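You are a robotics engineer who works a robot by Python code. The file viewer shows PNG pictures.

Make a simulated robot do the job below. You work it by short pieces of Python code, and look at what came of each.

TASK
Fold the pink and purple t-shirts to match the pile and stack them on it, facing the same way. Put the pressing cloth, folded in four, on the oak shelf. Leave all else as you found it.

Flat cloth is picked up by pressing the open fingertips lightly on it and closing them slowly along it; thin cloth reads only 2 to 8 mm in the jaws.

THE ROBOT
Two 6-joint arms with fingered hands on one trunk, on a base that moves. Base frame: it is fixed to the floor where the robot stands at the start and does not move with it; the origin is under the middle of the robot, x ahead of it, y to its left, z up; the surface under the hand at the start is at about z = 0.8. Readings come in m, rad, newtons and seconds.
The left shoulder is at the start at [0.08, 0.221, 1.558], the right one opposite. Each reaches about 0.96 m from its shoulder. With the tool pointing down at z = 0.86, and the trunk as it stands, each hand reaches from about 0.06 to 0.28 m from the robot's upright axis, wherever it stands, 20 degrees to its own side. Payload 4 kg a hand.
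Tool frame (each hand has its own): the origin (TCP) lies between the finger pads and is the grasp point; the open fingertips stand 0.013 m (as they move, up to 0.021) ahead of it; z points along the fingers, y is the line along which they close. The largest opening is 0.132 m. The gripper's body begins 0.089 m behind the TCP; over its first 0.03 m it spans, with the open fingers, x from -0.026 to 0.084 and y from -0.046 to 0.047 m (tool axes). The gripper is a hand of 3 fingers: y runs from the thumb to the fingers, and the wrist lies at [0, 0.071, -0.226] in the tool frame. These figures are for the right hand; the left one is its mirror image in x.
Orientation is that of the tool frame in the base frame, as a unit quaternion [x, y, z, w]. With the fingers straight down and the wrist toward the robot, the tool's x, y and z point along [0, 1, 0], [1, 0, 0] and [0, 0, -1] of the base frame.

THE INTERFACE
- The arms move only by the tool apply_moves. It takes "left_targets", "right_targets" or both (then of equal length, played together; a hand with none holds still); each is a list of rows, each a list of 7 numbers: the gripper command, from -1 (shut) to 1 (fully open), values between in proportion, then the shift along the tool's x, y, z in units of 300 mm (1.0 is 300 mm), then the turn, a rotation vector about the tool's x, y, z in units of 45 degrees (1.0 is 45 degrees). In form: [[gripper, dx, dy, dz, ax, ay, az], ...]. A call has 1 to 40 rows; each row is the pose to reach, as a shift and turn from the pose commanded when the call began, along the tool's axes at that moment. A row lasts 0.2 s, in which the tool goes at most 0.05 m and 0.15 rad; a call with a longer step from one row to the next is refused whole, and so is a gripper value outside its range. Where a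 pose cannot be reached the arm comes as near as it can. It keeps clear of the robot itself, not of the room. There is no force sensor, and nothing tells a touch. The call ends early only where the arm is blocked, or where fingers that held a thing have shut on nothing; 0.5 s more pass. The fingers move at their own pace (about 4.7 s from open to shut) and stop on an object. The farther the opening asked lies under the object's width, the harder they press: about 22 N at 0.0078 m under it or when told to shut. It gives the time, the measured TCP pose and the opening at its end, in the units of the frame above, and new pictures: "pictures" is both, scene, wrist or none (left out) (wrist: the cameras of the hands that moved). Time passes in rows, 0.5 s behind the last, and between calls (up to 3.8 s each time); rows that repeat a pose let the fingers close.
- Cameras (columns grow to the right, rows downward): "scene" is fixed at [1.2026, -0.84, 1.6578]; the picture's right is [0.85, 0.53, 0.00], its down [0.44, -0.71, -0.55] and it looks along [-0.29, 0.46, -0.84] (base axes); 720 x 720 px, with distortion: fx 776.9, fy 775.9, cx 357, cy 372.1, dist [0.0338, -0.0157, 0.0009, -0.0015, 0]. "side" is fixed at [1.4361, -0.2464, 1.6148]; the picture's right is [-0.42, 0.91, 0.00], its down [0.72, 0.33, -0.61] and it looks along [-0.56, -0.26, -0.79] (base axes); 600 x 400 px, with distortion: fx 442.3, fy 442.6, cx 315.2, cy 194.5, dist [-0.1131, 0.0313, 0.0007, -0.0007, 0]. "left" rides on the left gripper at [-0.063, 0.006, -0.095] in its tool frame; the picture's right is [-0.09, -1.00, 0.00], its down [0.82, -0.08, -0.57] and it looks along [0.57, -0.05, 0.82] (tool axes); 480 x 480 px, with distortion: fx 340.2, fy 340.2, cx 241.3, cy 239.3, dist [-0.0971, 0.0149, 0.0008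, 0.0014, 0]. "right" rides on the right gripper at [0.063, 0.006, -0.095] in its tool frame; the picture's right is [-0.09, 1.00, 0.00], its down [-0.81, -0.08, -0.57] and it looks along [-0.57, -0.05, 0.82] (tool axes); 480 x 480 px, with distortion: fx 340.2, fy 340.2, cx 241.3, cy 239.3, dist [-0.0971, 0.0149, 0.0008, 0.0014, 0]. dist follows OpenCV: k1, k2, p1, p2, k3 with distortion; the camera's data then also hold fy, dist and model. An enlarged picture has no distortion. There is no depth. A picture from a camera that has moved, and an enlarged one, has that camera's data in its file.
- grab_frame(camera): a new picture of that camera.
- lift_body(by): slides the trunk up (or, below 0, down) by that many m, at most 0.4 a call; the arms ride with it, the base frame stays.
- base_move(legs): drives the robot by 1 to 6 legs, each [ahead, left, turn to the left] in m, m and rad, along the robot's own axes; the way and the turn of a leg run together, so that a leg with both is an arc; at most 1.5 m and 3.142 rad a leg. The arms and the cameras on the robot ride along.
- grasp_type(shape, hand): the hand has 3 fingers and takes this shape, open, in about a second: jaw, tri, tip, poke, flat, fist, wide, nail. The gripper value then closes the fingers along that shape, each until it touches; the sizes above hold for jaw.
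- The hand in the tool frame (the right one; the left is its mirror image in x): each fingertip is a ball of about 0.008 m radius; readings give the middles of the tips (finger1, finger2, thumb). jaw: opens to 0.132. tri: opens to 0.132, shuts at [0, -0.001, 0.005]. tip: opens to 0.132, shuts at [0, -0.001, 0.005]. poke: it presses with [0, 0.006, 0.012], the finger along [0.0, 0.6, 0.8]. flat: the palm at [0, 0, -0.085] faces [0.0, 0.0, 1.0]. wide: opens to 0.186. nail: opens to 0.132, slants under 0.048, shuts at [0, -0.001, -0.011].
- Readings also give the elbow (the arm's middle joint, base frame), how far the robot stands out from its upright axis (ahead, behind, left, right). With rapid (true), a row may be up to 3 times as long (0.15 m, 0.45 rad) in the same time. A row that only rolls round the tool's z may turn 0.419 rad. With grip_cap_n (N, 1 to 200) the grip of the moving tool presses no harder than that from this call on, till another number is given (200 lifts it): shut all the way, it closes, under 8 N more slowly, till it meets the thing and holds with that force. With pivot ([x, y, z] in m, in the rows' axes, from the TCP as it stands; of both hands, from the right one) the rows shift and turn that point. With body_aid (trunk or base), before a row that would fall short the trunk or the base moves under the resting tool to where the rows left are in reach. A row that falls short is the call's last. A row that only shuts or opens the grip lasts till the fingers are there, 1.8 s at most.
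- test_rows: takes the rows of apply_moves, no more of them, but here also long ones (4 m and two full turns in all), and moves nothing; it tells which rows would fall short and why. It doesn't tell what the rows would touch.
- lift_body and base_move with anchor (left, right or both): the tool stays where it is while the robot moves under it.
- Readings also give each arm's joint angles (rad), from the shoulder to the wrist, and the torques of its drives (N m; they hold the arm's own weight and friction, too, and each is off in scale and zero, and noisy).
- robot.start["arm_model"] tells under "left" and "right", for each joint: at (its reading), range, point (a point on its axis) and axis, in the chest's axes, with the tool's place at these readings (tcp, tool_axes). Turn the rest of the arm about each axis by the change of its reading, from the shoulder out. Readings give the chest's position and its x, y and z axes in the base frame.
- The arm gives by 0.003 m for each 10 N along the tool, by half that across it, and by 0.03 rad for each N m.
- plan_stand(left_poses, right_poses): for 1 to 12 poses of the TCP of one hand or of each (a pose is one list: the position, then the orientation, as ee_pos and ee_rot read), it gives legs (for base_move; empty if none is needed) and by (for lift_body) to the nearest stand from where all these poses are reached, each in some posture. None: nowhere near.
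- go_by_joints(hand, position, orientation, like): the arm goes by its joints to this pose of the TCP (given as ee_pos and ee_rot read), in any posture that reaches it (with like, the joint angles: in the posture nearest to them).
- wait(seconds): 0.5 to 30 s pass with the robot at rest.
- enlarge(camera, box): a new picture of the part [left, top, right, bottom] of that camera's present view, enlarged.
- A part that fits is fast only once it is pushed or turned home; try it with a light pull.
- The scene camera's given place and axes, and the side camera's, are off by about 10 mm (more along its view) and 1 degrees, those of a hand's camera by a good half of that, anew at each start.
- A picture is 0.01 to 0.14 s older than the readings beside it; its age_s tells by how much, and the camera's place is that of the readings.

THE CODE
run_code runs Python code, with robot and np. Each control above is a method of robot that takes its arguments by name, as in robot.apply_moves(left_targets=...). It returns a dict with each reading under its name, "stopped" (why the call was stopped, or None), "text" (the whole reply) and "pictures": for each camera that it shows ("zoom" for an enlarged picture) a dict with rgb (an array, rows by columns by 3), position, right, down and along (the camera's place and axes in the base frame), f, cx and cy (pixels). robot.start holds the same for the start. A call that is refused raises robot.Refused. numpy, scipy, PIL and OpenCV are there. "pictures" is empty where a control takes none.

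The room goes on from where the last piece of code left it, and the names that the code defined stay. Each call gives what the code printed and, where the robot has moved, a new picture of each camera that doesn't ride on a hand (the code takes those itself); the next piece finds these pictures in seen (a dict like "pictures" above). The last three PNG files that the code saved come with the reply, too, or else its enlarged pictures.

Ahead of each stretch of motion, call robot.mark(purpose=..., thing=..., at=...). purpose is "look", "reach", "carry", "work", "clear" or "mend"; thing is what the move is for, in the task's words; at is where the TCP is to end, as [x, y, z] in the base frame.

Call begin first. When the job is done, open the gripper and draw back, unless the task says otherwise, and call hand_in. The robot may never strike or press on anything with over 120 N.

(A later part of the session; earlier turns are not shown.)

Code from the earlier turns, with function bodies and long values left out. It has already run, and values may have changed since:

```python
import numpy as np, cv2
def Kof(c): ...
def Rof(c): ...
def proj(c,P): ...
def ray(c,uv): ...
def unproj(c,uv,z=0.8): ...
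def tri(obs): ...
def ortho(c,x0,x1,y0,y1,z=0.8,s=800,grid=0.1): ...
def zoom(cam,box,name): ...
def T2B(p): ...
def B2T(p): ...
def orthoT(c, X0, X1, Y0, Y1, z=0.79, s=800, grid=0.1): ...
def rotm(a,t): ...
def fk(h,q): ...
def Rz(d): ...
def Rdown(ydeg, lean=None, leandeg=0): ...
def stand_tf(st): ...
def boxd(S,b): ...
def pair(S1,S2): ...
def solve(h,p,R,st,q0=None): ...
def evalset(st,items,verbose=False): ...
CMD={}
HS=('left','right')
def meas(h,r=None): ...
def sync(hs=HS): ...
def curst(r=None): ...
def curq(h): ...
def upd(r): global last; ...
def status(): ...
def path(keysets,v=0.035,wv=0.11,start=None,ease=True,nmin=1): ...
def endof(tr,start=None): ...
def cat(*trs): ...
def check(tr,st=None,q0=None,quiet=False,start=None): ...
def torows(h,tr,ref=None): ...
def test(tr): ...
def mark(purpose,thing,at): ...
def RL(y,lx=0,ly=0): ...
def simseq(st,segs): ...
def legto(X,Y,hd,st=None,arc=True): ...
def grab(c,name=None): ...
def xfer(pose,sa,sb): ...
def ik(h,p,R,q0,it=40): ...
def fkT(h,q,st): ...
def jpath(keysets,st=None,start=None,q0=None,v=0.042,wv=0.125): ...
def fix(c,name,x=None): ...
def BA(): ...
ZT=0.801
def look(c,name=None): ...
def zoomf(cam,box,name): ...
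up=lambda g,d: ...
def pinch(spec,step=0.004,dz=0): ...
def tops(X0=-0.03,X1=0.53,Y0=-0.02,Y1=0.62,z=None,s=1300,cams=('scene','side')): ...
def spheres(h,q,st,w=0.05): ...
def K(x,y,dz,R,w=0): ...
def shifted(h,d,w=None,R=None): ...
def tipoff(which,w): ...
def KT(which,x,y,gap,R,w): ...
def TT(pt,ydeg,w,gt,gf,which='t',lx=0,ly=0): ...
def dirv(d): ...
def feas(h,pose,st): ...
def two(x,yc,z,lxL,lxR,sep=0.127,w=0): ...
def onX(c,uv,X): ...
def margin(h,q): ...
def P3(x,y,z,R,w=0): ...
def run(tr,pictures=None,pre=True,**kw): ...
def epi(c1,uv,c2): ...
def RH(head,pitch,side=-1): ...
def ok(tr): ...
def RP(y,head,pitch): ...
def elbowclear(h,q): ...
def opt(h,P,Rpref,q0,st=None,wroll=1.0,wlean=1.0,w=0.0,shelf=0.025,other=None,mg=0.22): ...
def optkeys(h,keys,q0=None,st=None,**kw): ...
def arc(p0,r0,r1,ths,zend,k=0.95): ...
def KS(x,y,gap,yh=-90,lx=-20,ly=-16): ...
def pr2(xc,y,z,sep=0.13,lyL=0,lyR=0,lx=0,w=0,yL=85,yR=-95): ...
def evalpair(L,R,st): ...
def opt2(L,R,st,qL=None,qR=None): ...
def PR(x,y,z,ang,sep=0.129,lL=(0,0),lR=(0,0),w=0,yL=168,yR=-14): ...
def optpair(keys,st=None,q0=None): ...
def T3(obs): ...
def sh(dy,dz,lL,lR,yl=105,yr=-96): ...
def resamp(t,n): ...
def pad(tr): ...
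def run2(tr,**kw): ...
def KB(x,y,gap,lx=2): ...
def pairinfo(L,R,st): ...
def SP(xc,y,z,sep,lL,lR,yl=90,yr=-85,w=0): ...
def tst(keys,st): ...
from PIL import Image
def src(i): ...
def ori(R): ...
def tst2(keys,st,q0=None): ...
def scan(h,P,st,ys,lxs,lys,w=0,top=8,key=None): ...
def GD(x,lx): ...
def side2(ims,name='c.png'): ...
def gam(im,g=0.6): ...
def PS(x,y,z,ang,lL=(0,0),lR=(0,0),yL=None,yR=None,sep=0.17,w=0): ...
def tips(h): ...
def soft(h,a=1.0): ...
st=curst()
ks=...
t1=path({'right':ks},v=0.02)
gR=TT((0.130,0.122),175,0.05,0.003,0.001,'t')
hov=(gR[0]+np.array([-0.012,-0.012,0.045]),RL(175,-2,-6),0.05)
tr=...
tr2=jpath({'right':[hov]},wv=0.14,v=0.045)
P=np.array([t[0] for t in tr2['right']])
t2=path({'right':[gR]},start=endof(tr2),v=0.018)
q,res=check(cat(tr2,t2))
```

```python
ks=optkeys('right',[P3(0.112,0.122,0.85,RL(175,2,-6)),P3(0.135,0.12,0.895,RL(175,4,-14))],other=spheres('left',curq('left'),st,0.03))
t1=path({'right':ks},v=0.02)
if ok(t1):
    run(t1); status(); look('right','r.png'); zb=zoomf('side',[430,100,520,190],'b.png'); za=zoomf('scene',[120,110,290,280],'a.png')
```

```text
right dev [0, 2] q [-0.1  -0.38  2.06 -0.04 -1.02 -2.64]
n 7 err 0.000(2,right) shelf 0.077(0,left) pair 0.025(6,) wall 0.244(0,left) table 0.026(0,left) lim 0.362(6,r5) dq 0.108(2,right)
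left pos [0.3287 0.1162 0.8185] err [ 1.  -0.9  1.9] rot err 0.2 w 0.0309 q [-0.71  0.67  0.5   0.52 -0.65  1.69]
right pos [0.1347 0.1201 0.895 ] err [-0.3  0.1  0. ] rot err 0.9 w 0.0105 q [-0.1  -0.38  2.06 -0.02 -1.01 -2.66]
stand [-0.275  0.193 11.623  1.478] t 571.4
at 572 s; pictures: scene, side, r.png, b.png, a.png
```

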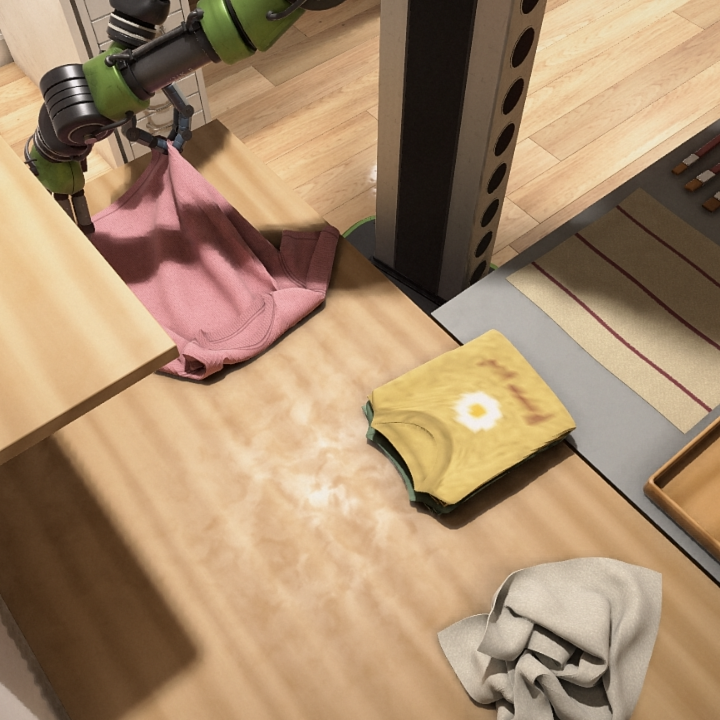

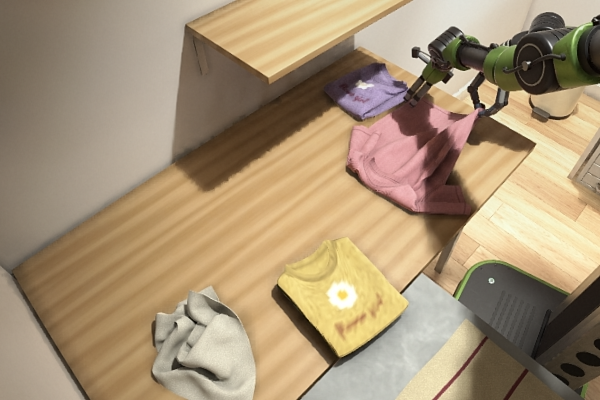

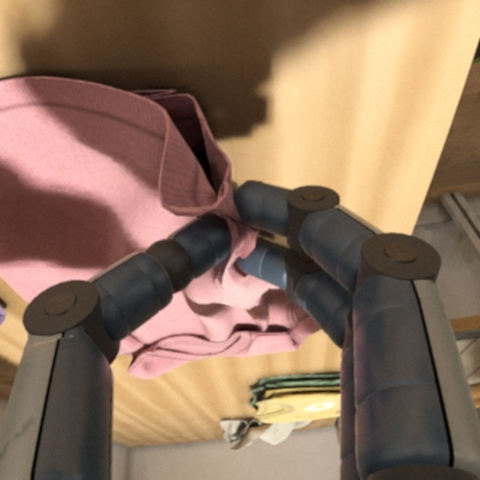

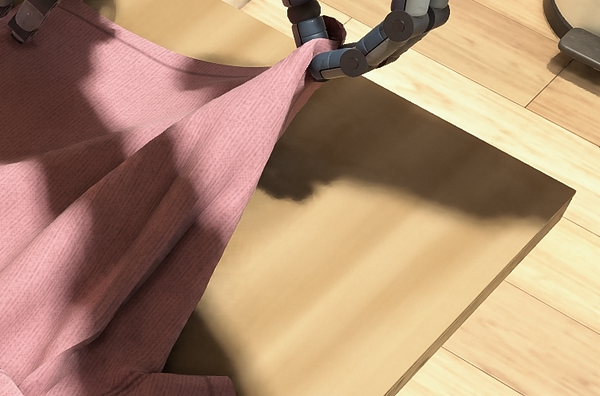

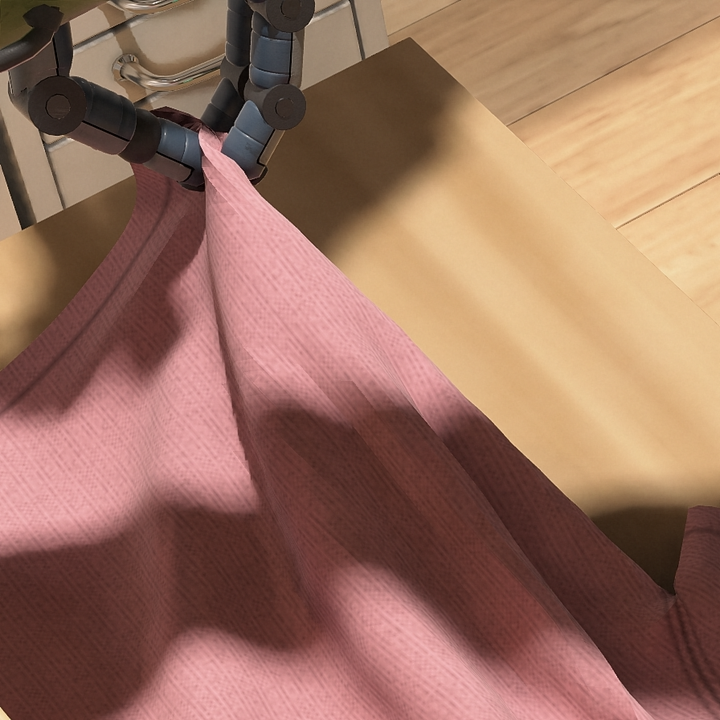

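```python
zr=zoomf('right',[80,60,280,260],'a.png'); gam(Image.open('a.png'),0.6).save('a.png'); r=look('right')
print(B2T(unproj(r,[(195,95),(132,92),(60,78),(0,80)],0.806)).round(3)); l=look('left','l.png'); print(B2T(r['position']).round(3))
```

```text
[[0.148 0.108 0.806]
 [0.179 0.099 0.806]
 [0.211 0.085 0.806]
 [0.24  0.078 0.806]]
[0.125 0.027 0.976]
at 572 s; pictures: a.png, l.png
```

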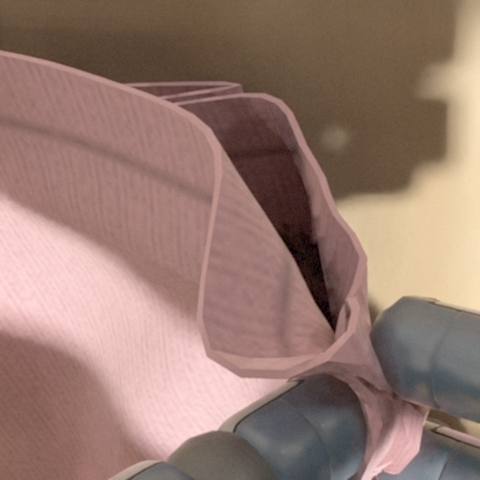

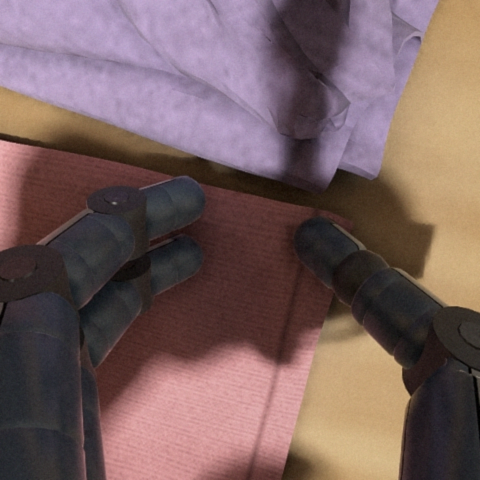

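```python
oth=spheres('left',curq('left'),st,0.03)
ks=optkeys('right',[P3(0.158,0.118,0.868,RL(176,2,-16)),P3(0.186,0.116,0.836,RL(178,-2,-18))],other=oth)
t1=path({'right':ks},v=0.02); e=endof(t1); p_,R_,_=e['right']
t2=path({'right':[(p_+np.array([0.002,0,0.004]),R_,0.034)]},start=e,nmin=6,ease=False)
t3=path({'right':[(p_+np.array([-0.006,-0.004,0.035]),R_,0.036),P3(0.135,0.115,0.875,RL(176,-2,-8),0.034)]},start=endof(t2),v=0.022)
if ok(cat(t1,t2,t3)):
    run(cat(t1,t2,t3)); status(); r=look('right','r.png'); zb=zoomf('side',[420,100,510,190],'b.png'); za=zoomf('scene',[100,130,270,300],'a.png')
```

```text
right dev [0, 9] q [-0.02 -0.37  1.81  0.02 -0.51 -2.7 ]
n 18 err 0.000(12,right) shelf 0.077(0,left) pair 0.015(13,) wall 0.244(0,left) table 0.026(0,left) lim 0.279(13,r5) dq 0.182(3,right)
left pos [0.3286 0.1162 0.8188] err [ 0.9 -0.9  2.2] rot err 0.2 w 0.0296 q [-0.71  0.67  0.5   0.52 -0.65  1.69]
right pos [0.135  0.115  0.8752] err [0.  0.  0.2] rot err 0.8 w 0.0328 q [-0.21 -0.4   2.02 -0.26 -0.92 -2.53]
stand [-0.275  0.193 11.623  1.478] t 576.9
at 577 s; pictures: scene, side, r.png, b.png, a.png
```

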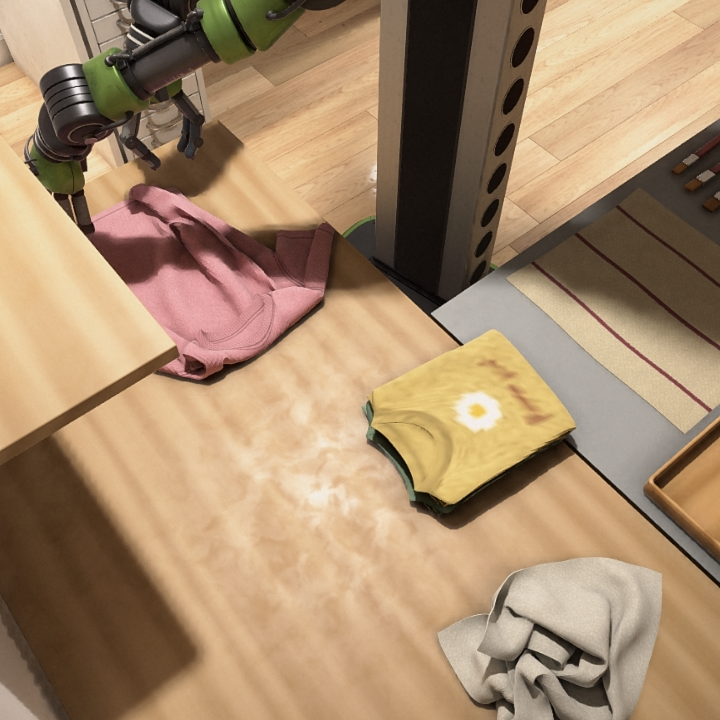

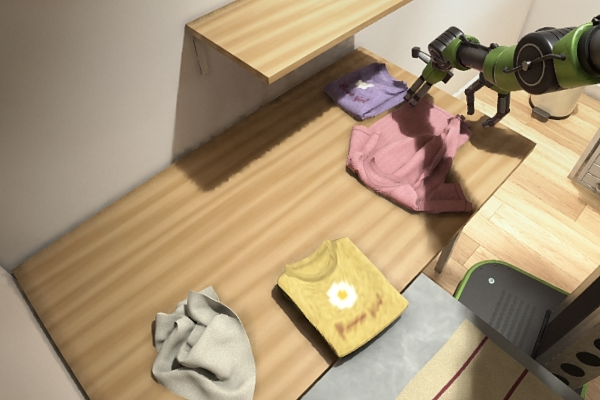

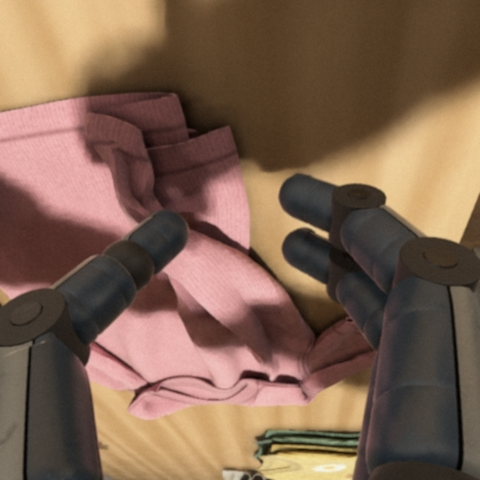

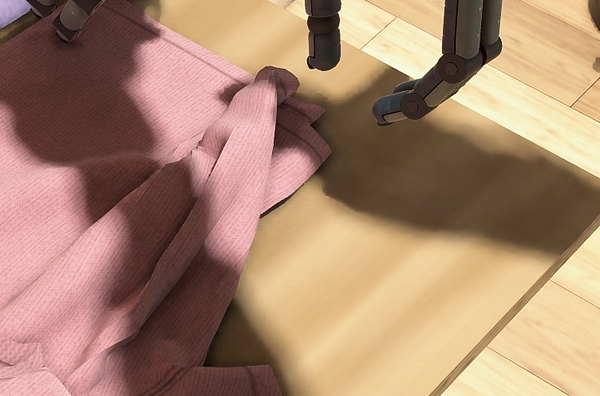

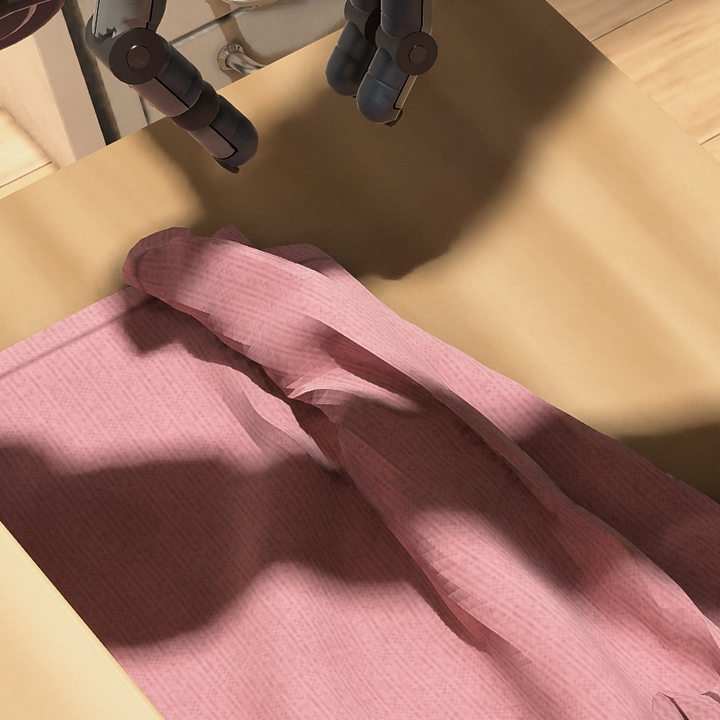

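```python
zr=zoomf('right',[90,70,290,270],'a.png'); gam(Image.open('a.png'),0.6).save('a.png')
print(T3([(r,(230,127)),(zb,(331,151))]),T3([(r,(177,94)),(zb,(325,110))]))
gam(orthoT(r,0.06,0.24,0.05,0.23,z=0.806,s=3000,grid=0.02),0.7).save('c.png')
```

```text
([0.1393, 0.106, 0.8035], [0.0001, 0.0001]) ([0.1599, 0.0837, 0.8097], [0.0003, 0.0003])
at 577 s; pictures: a.png, c.png
```

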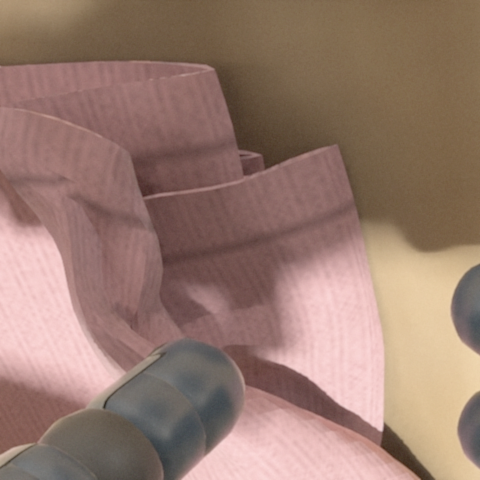

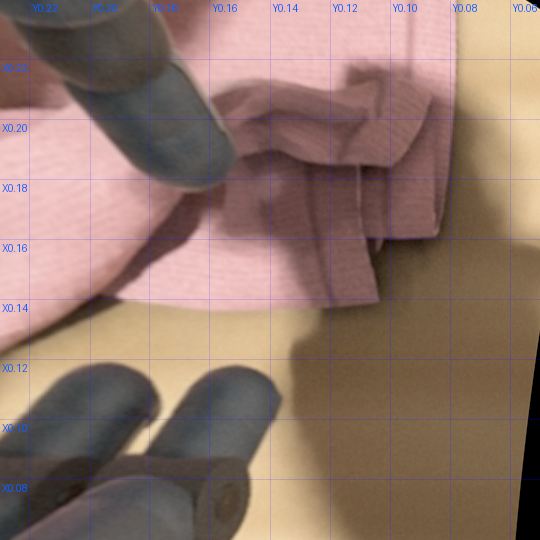

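```python
g0=TT((0.147,0.121),177,0.03,0.0007,0.003,'t',ly=-4); g1=TT((0.085,0.108),176,0.03,0.0007,0.003,'t',ly=-2); g2=TT((0.024,0.104),175,0.03,0.0007,0.003,'t')
t1=path({'right':[(g0[0]+np.array([-0.006,0,0.022]),g0[1],0.03),g0]},v=0.016)
t2=path({'right':[g1,g2]},start=endof(t1),v=0.016)
if ok(cat(t1,t2)):
    mark('work','pink t-shirt, spread the hem',tuple(g2[0])); run(t1); print(tips('right')[2]); look('right','r0.png'); run(t2); status(); print(tips('right')[2]); r=look('right','r.png'); tops(-0.06,0.42,0.02,0.56,ZT+0.008,1300,cams=('scene',))
```

```text
n 17 err 0.000(7,right) shelf 0.077(0,left) pair 0.029(3,) wall 0.244(0,left) table 0.024(6,right) lim 0.500(0,r5) dq 0.081(14,right)
[0.1473 0.1208 0.8114]
left pos [0.3282 0.1163 0.8185] err [ 0.5 -0.8  1.9] rot err 0.2 w 0.0309 q [-0.71  0.67  0.5   0.52 -0.65  1.69]
right pos [0.0041 0.1064 0.817 ] err [2.7 0.5 1.7] rot err 1.3 w 0.0311 q [-0.64 -0.59  1.98 -0.57 -1.03 -2.01]
stand [-0.275  0.193 11.623  1.478] t 581.0
[0.0298 0.1048 0.8111]
at 581 s; pictures: scene, side, r0.png, r.png, a.png
```

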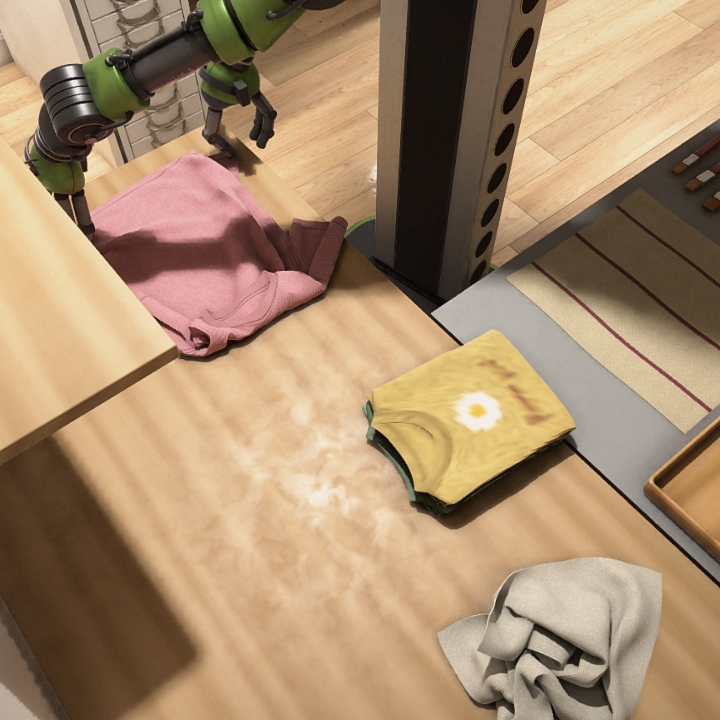

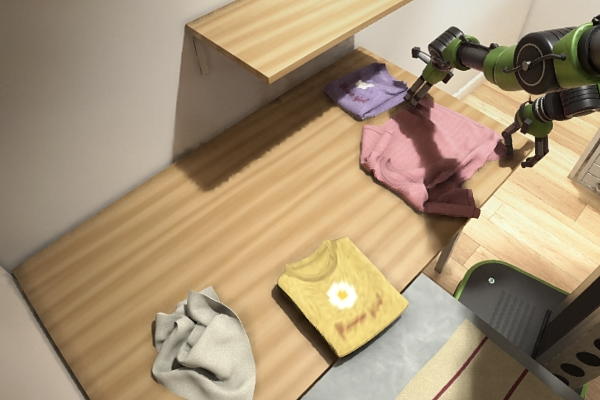

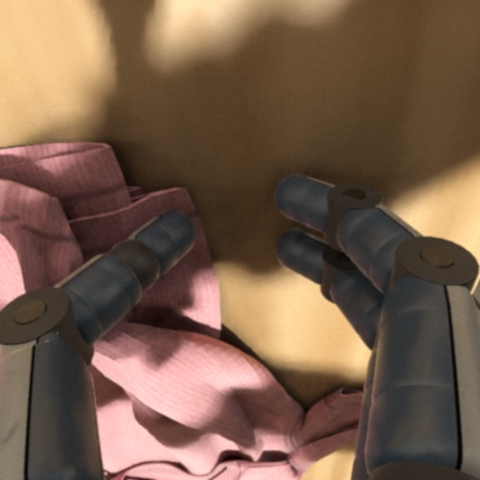

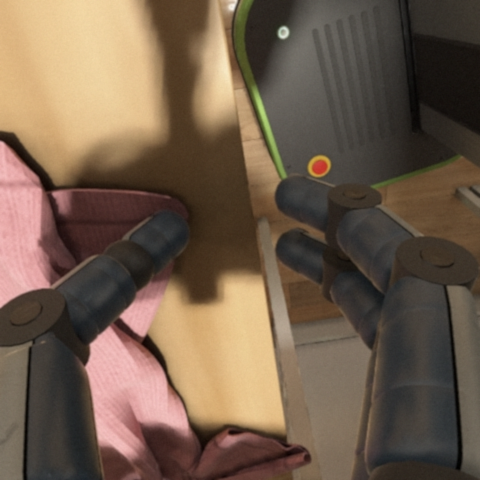

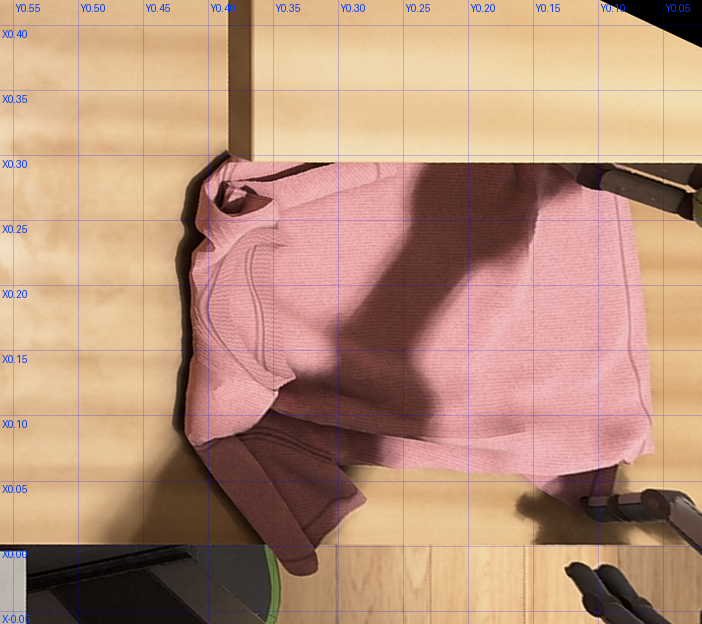

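```python
pl,Rl,_=CMD['left']
t1=path({'left':[(pl+np.array([-0.005,0.003,0.03]),Rl,0.03),P3(0.25,0.25,0.885,RL(92,-10,2),0.028),P3(0.17,0.36,0.875,RL(90,-2,0),0.026)]},v=0.035)
if ok(t1):
    mark('reach','pink t-shirt, collar',(0.18,0.36,0.82)); run(t1); status(); l=look('left','l.png'); za=zoomf('scene',[160,230,360,430],'a.png'); zb=zoomf('side',[345,110,465,230],'b.png')
```

```text
n 12 err 0.000(2,left) shelf 0.072(2,left) pair 0.099(1,) wall 0.248(0,left) table 0.028(0,right) lim 0.385(11,l4) dq 0.207(1,left)
left pos [0.1688 0.3597 0.8749] err [-1.2 -0.3 -0.1] rot err 0.5 w 0.026 q [-0.19  0.06  1.61  0.7  -1.61  1.6 ]
right pos [0.0019 0.1064 0.8169] err [0.5 0.4 1.6] rot err 1.1 w 0.0307 q [-0.64 -0.59  1.98 -0.57 -1.04 -2.02]
stand [-0.275  0.193 11.623  1.478] t 584.0
at 584 s; pictures: scene, side, l.png, a.png, b.png
```

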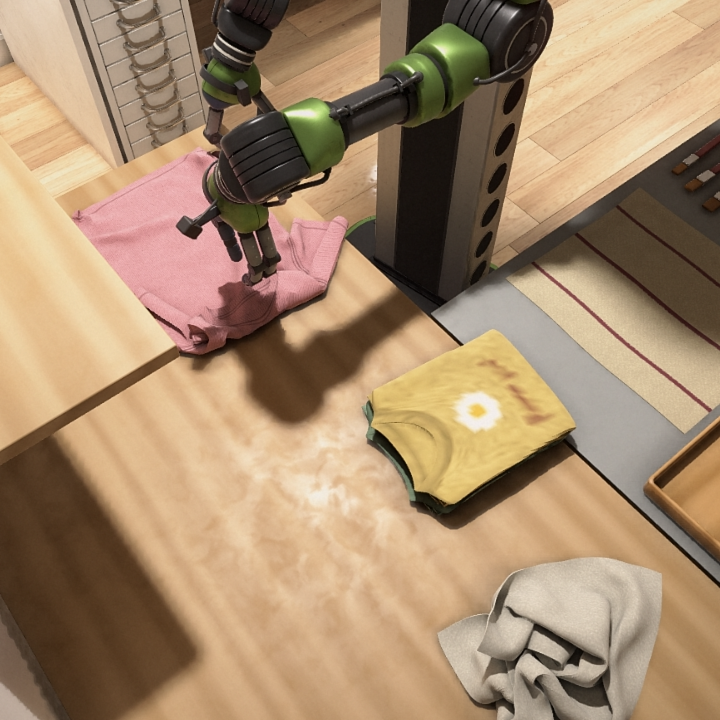

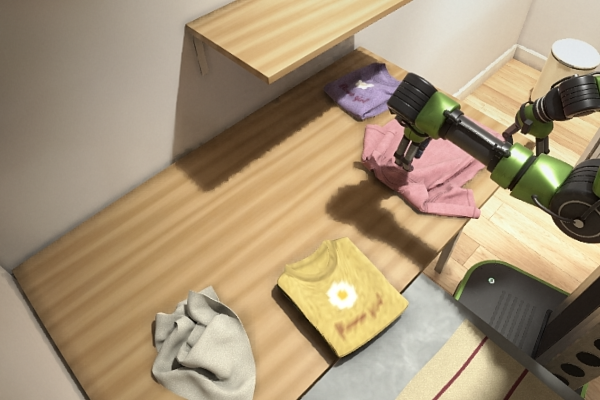

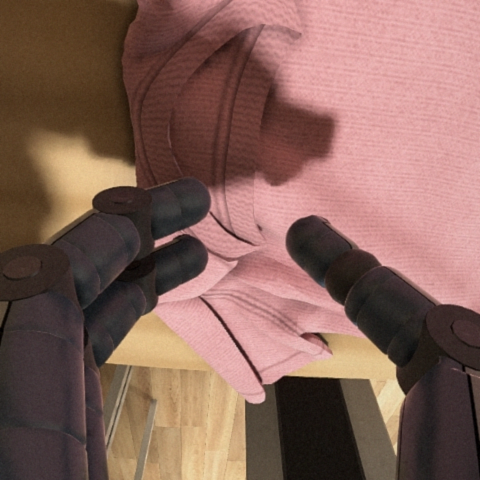

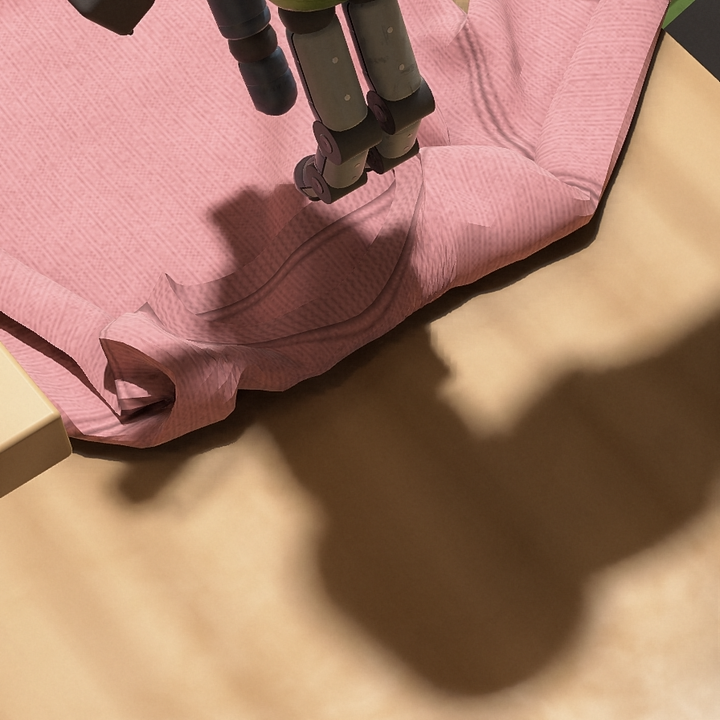

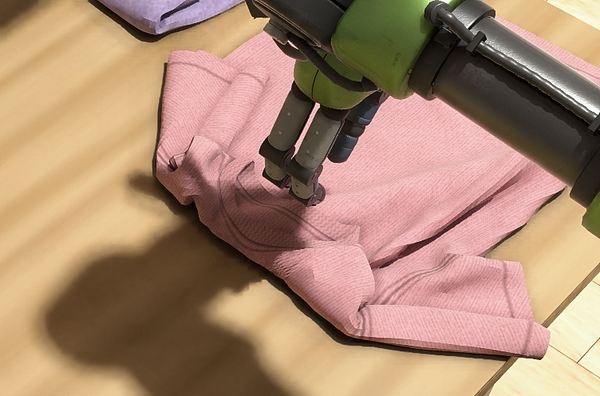

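```python
print('far tip',T3([(l,(301,36)),(za,(167,274)),(zb,(254,162))]))
print('near tip',T3([(l,(264,244)),(zb,(358,226))]))
print('near neck base',T3([(l,(237,261)),(za,(421,148)),(zb,(358,243))]))
print('near cuff top',T3([(l,(258,402)),(zb,(546,345))]),'near cuff low',T3([(l,(332,354)),(zb,(522,264))]))
for z in (0.81,0.82): print(z,B2T(unproj(l,[(258,140),(268,90)],z)).round(3).tolist(),B2T(unproj(za,[(270,247),(235,272)],z)).round(3).tolist())
```

```text
far tip ([0.2314, 0.3441, 0.8182], [0.0011, 0.0004, 0.0011])
near tip ([0.1348, 0.3461, 0.8235], [0.0011, 0.0011])
near neck base ([0.1239, 0.3599, 0.8258], [0.0008, 0.0009, 0.0001])
near cuff top ([-0.0187, 0.3319, 0.8156], [0.003, 0.003]) near cuff low ([0.0339, 0.2803, 0.8091], [0.0006, 0.0006])
0.81 [[0.186, 0.356, 0.81], [0.209, 0.354, 0.81]] [[0.191, 0.351, 0.81], [0.208, 0.353, 0.81]]
0.82 [[0.189, 0.357, 0.82], [0.21, 0.355, 0.82]] [[0.194, 0.359, 0.82], [0.211, 0.36, 0.82]]
at 584 s; pictures: none, as the robot has not moved
```

```python
gL=TT((0.188,0.391),90,0.036,0.0045,0.0045,'f')
t1=path({'left':[up(gL,0.025),gL]},v=0.018)
if ok(t1):
    run(t1); print(tips('left')); run(pinch({'left':0.8}),grip_cap_n=18); status(); look('left','l.png')
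```

```text
n 6 err 0.000(5,left) shelf 0.126(2,left) pair 0.206(0,) wall 0.348(4,left) table 0.028(0,right) lim 0.389(0,l4) dq 0.076(2,left)
[[0.1993 0.3905 0.8141]
 [0.1755 0.3899 0.8135]
 [0.1875 0.3373 0.8135]]
left pos [0.188  0.3772 0.8178] err [ 0.  -0.5 -0.2] rot err 0.6 w 0.0059 q [-0.16  0.15  1.34  0.68 -1.52  1.48]
right pos [0.0022 0.1064 0.8168] err [0.8 0.4 1.5] rot err 1.1 w 0.0304 q [-0.64 -0.59  1.98 -0.57 -1.04 -2.02]
stand [-0.275  0.193 11.623  1.478] t 588.7
at 589 s; pictures: scene, side, l.png
```

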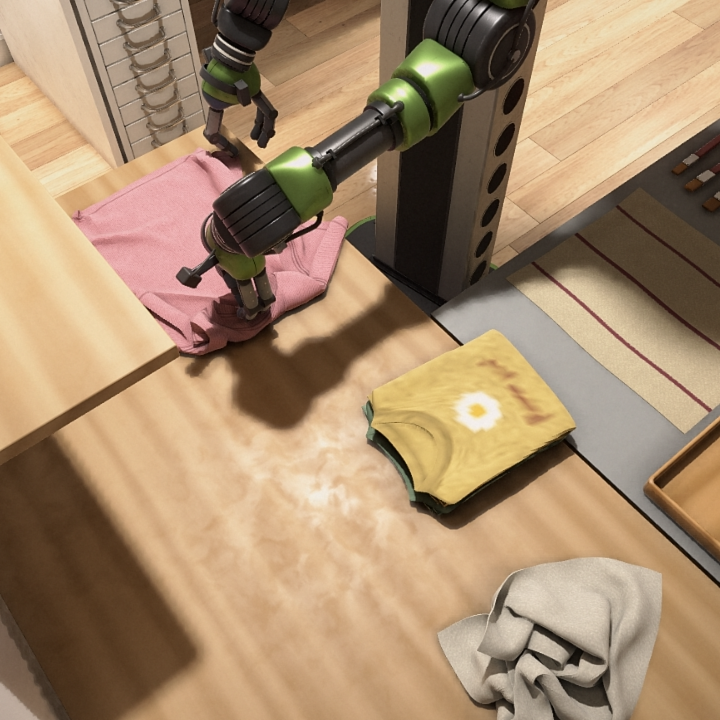

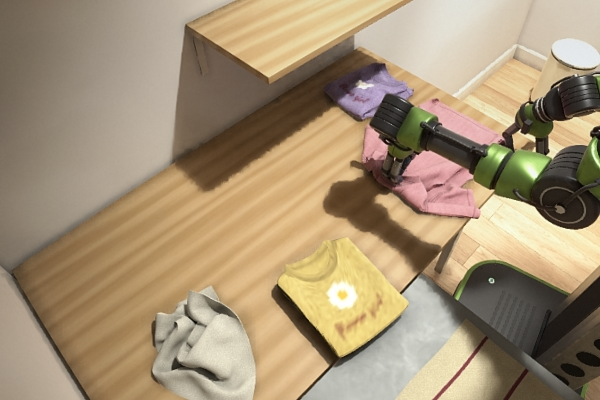

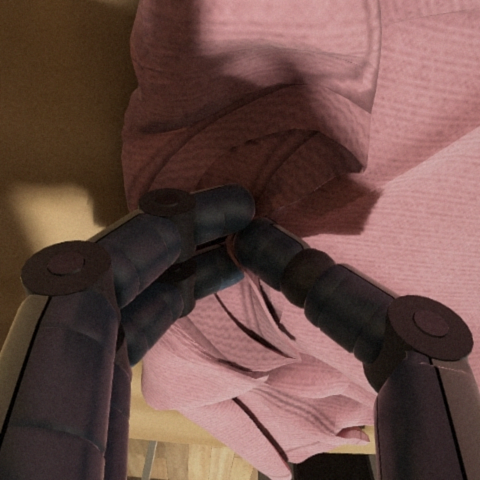

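```python
ks=optkeys('left',[P3(0.188,0.395,0.865,RL(90,-2,4)),P3(0.19,0.445,0.905,RL(90,-4,10)),P3(0.192,0.478,0.865,RL(90,0,20)),P3(0.193,0.486,0.832,RL(90,2,28))])
t1=path({'left':ks},v=0.022)
if ok(t1):
    mark('work','pink t-shirt, turn the collar end flat',tuple(ks[-1][0])); run(t1); status(); l=look('left','l.png'); tops(-0.06,0.42,0.02,0.58,ZT+0.008,1300)
```

```text
left dev [0, 2, 6, 7] q [ 0.27  0.33  0.96  1.03 -1.79  1.16]
n 12 err 0.000(0,left) shelf 0.125(6,left) pair 0.221(0,) wall 0.346(11,left) table 0.024(11,left) lim 0.206(7,l4) dq 0.157(9,left)
left pos [0.192  0.4856 0.8317] err [-1.  -0.4 -0.3] rot err 0.1 w 0.004 q [ 0.27  0.33  0.97  1.03 -1.79  1.17]
right pos [0.0022 0.1065 0.817 ] err [0.8 0.5 1.7] rot err 1.0 w 0.0298 q [-0.64 -0.59  1.98 -0.57 -1.04 -2.01]
stand [-0.275  0.193 11.623  1.478] t 591.9
at 592 s; pictures: scene, side, l.png, a.png, b.png
```

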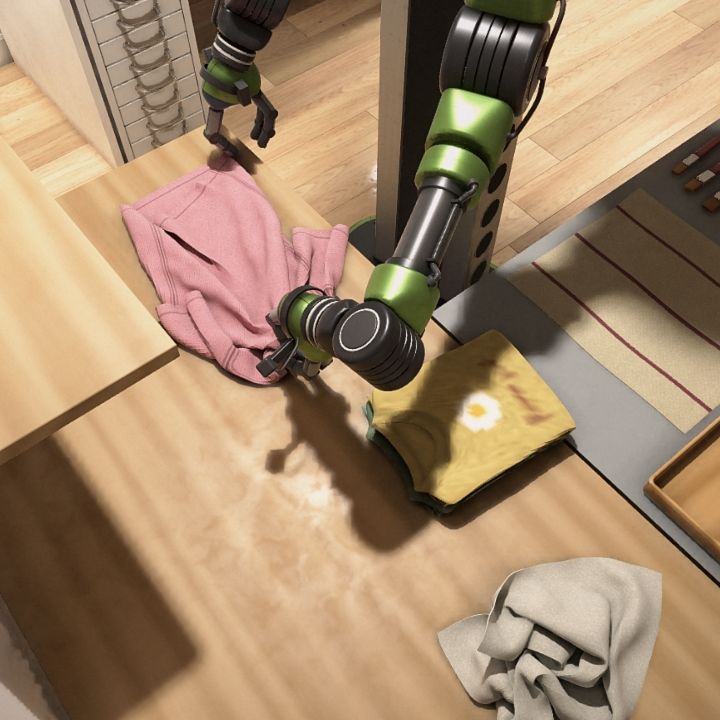

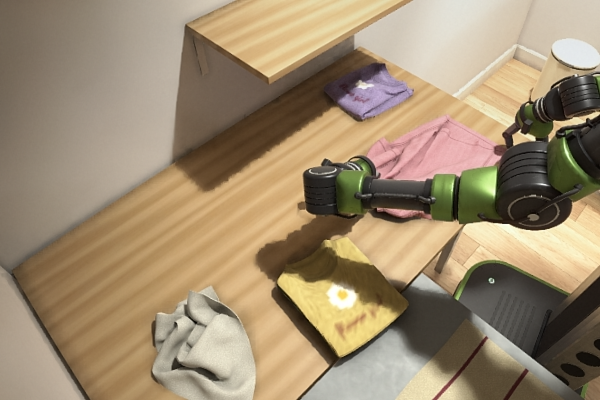

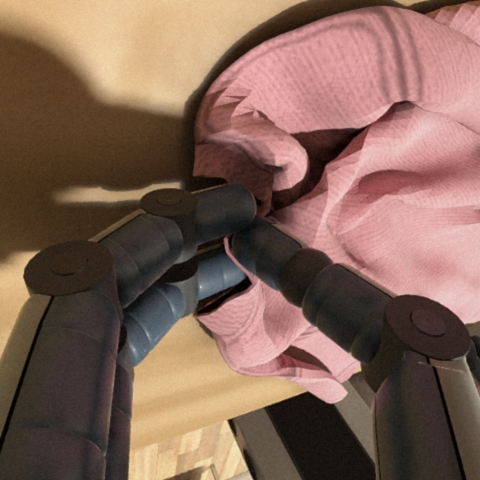

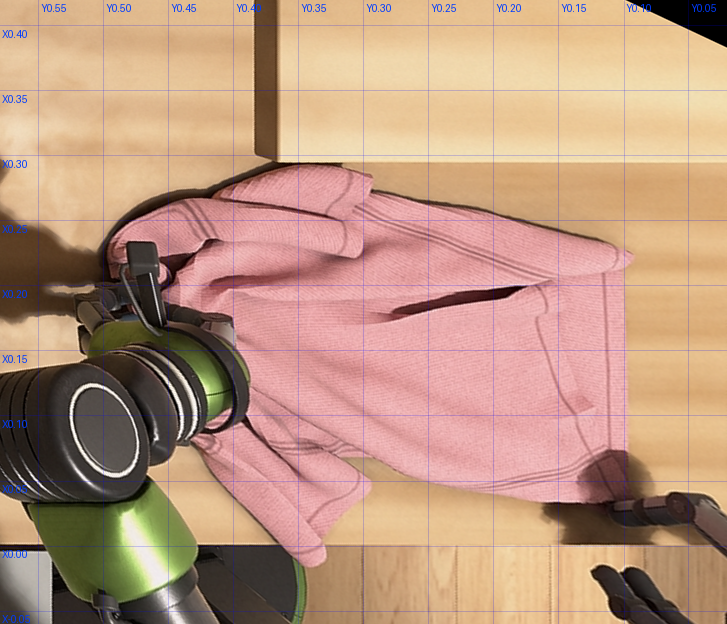

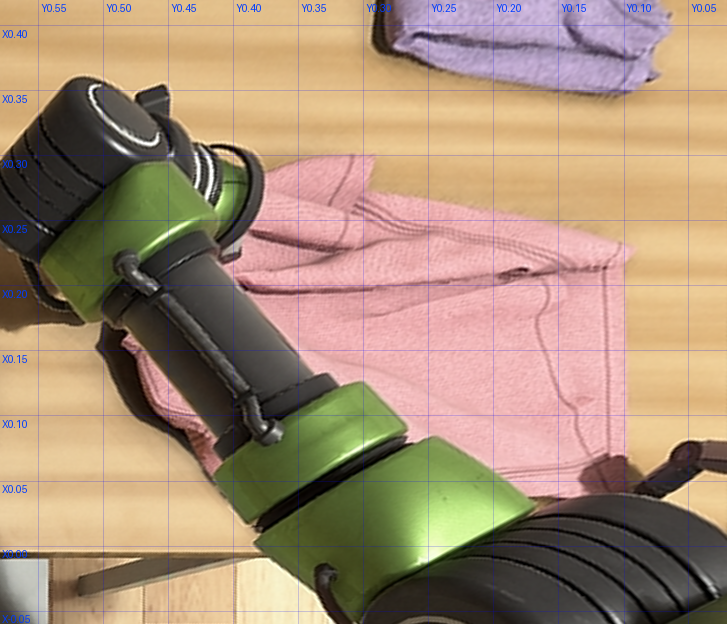

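```python
pl,Rl,_=CMD['left']; pr,Rr,_=CMD['right']
t2=path({'left':[(pl+np.array([0,0.012,0.003]),Rl,0.03)],'right':[(pr+np.array([0,0,0.03]),Rr,0.03)]},nmin=6,ease=False)
ks=optpair([((pl+np.array([0.003,0.035,0.035]),RL(88,0,22),0.034),P3(0.02,0.17,0.88,RL(165,0,0),0.032)),
            (P3(0.245,0.48,0.925,RL(55,-14,8),0.036),P3(0.05,0.32,0.905,RL(145,0,-4),0.034)),
            (P3(0.255,0.44,0.91,RL(35,-18,6),0.036),P3(0.06,0.39,0.90,RL(135,0,-6),0.034))])
t3=path(ks,start=endof(t2),v=0.035)
if ok(cat(t2,t3)):
    mark('clear','pink t-shirt',tuple(ks['left'][0][0])); run(t2)
    mark('reach','pink t-shirt, shoulder seams',(0.075,0.42,0.816)); run(t3); status()
    l=look('left','l.png'); r=look('right','r.png'); zb=zoomf('side',[340,100,490,250],'b.png')
```

```text
dev ['12/0', '16/1', '15/20'] [-0.05  0.13  1.6   0.46 -1.79  0.52] [-0.91 -0.01  1.75 -0.44 -1.56 -1.24]
n 21 err 0.000(0,right) shelf 0.099(14,left) pair 0.025(20,) wall 0.332(20,left) table 0.024(0,left) lim 0.172(12,l4) dq 0.143(8,right)
left pos [0.254  0.4399 0.9104] err [-1.  -0.1  0.4] rot err 0.5 w 0.034 q [-0.05  0.12  1.62  0.46 -1.78  0.52]
right pos [0.0577 0.3892 0.9023] err [-2.3 -0.8  2.3] rot err 0.9 w 0.0328 q [-0.91 -0.02  1.77 -0.45 -1.55 -1.25]
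stand [-0.275  0.193 11.623  1.478] t 598.4
at 598 s; pictures: scene, side, l.png, r.png, b.png
```

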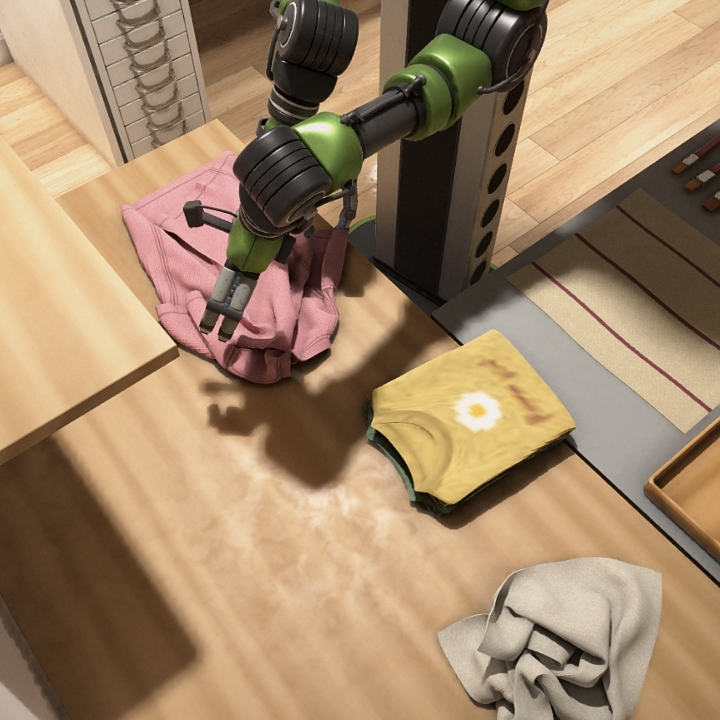

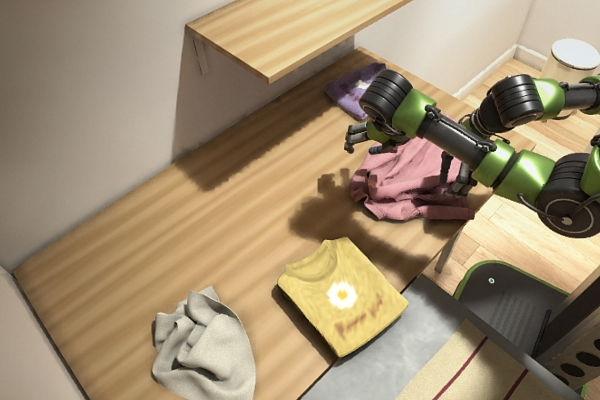

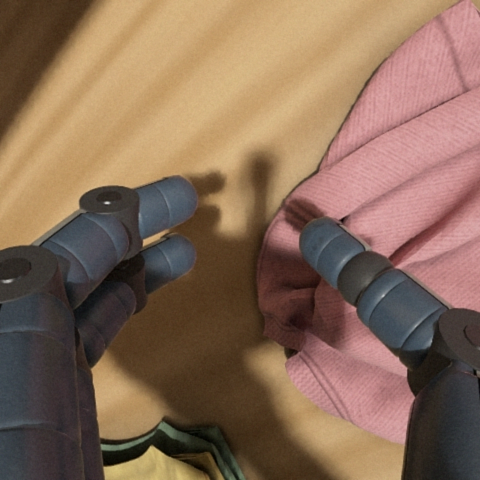

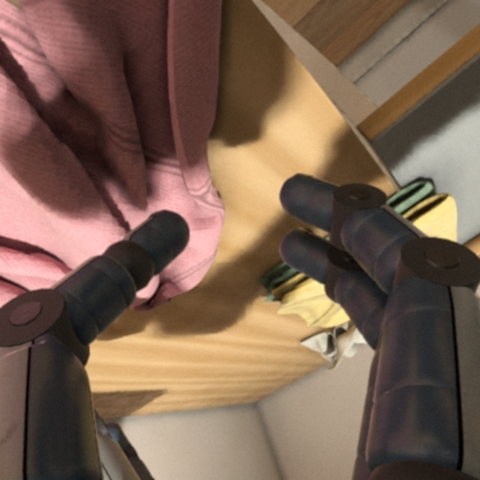

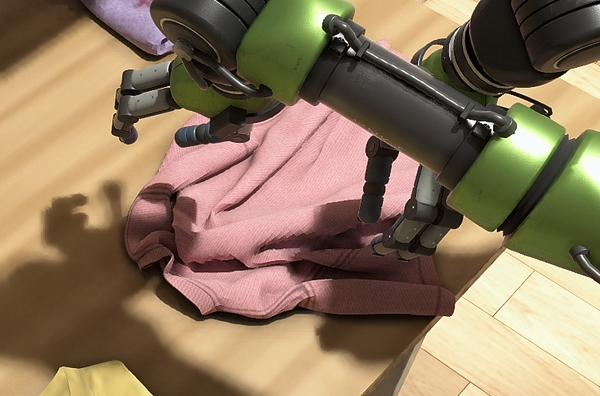

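```python
za=zoomf('scene',[150,230,360,440],'a.png'); zr=zoomf('right',[100,90,300,290],'b.png'); zl=zoomf('left',[230,130,430,330],'c.png')
```

```text
at 598 s; pictures: a.png, b.png, c.png
```

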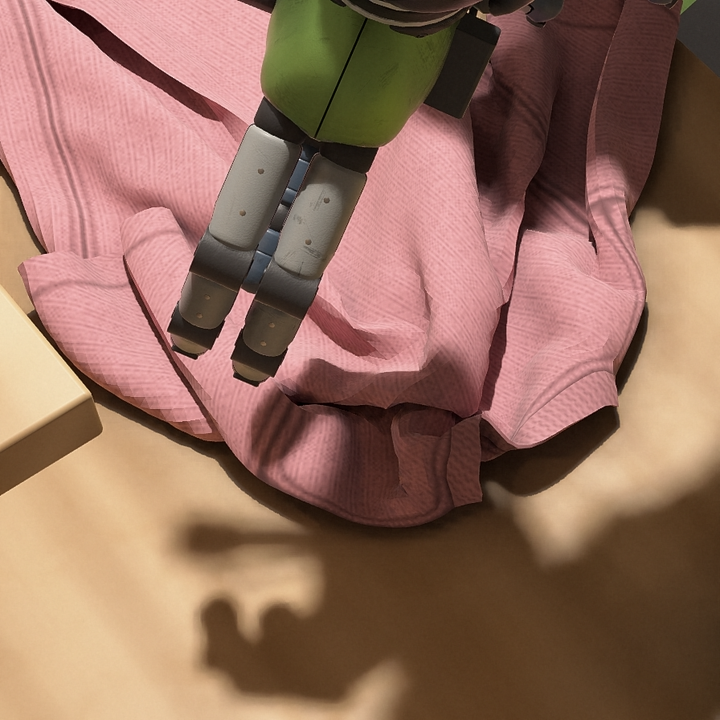

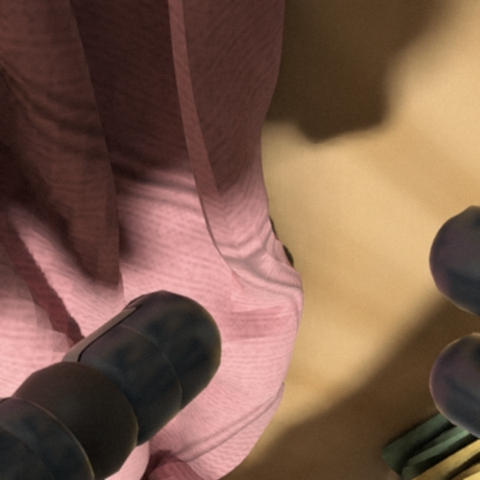

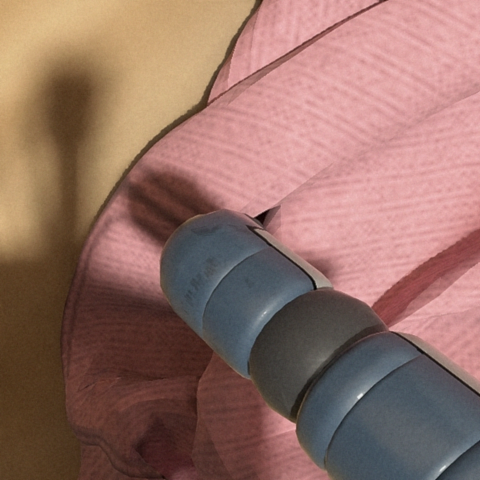

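```python
za=zoomf('scene',[150,230,360,440],'a.png')
side2([orthoT(za,0.0,0.32,0.28,0.54,z=0.81,s=2400,grid=0.02)])
st=curst()
print('far seam',T3([(za,(268,487)),(zl,(128,180))]),'near seam',T3([(za,(643,285)),(zr,(298,275))]))
for y in (20,35,50,65,170,180): print(y,[feas('left',TT((0.243,0.445),y,0.04,0.002,0.001,'t',lx=a,ly=b),st) for a,b in ((0,0),(-10,10),(10,-10))])
for y in (110,130,150): print(y,[feas('right',TT((0.10,0.41),y,0.04,0.002,0.001,'t',lx=a,ly=b),st) for a,b in ((0,0),(-10,-10),(10,10))])
```

```text
far seam ([0.2668, 0.4452, 0.8076], [0.001, 0.001]) near seam ([0.0965, 0.4623, 0.8118], [0.0003, 0.0003])
20 ['X2', '0.20/4', 'X2']
35 ['0.21/2', '0.19/4', 'X2']
50 ['0.25/4', '0.24/4', 'X2']
65 ['0.29/4', '0.33/4', 'X2']
170 ['0.23/5', '0.30/5', '0.10/5']
180 ['X5', '0.06/5', 'X5']
110 ['0.26/4', '0.26/4', 'X2']
130 ['0.33/4', '0.41/4', 'X2']
150 ['0.47/4', '0.60/4', '0.44/4']
at 598 s; pictures: a.png, c.png
```

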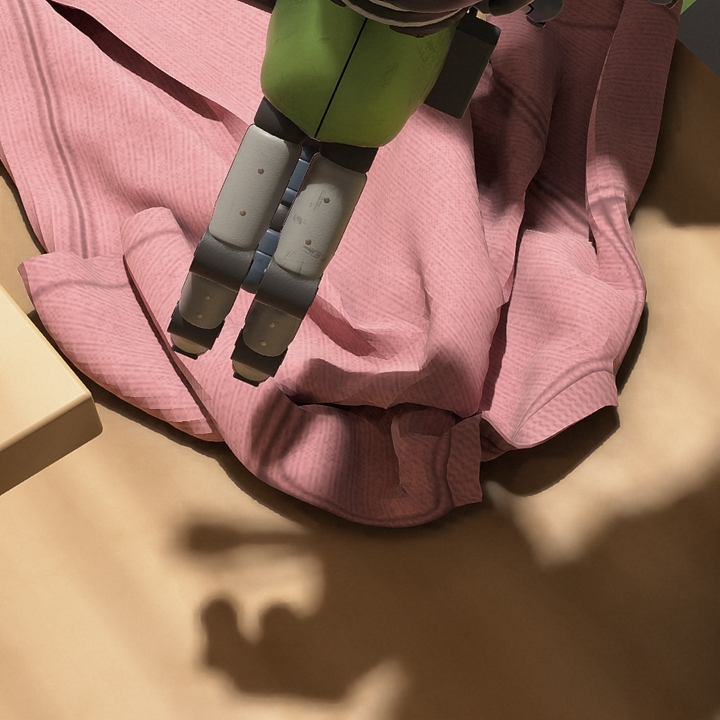

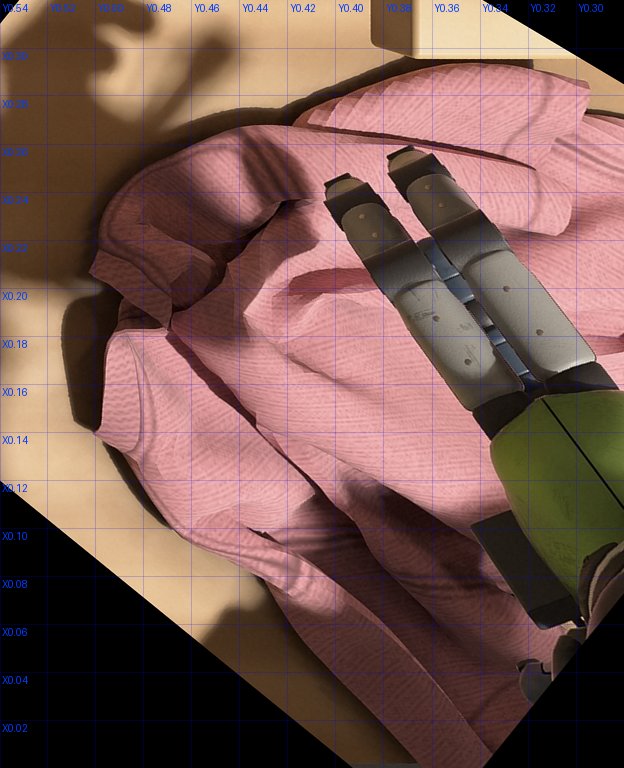

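```python
for h in HS: soft(h,0.7)
gL=TT((0.238,0.438),40,0.04,0.0018,0.001,'t',lx=-4,ly=4); gR=TT((0.113,0.424),140,0.04,0.0018,0.001,'t',lx=-4,ly=-4)
print(pairinfo(gL,gR,st))
kL=optkeys('left',[(gL[0]+np.array([0,0,0.035]),gL[1],0.04)],mg=0.12)
tr=path({'left':[kL[0],gL],'right':[(gR[0]+np.array([-0.004,-0.004,0.035]),RL(140,-4,-6),0.04),gR]},v=0.022)
if ok(tr):
    run(tr); status(); print(tips('left')[2],tips('right')[2]); l0=look('left'); r0=look('right')
    side2([Image.fromarray(l0['rgb']),Image.fromarray(r0['rgb'])])
```

```text
(0, 8, 14, np.float64(0.19), 40)
left dev [7] q [-0.04  0.4   1.09  0.44 -1.89  0.6 ]
n 8 err 0.000(6,left) shelf 0.039(6,left) pair -0.058(3,) wall 0.278(7,left) table 0.027(7,right) lim 0.118(4,l4) dq 0.168(5,left)
left hand would fall short: row 4, 5, 6 (row 4: the arm would meet the other arm; short by 0.008 m and 0.052 rad; another posture of the arm reaches the last pose; with body_aid the robot looks for a place from which the rows are in reach)
right hand would fall short: row 3, 4, 5 (row 3: the arm would meet the other arm; short by 0.009 m and 0.035 rad; the last pose is in reach with the trunk move
at 598 s; pictures: scene, side
```

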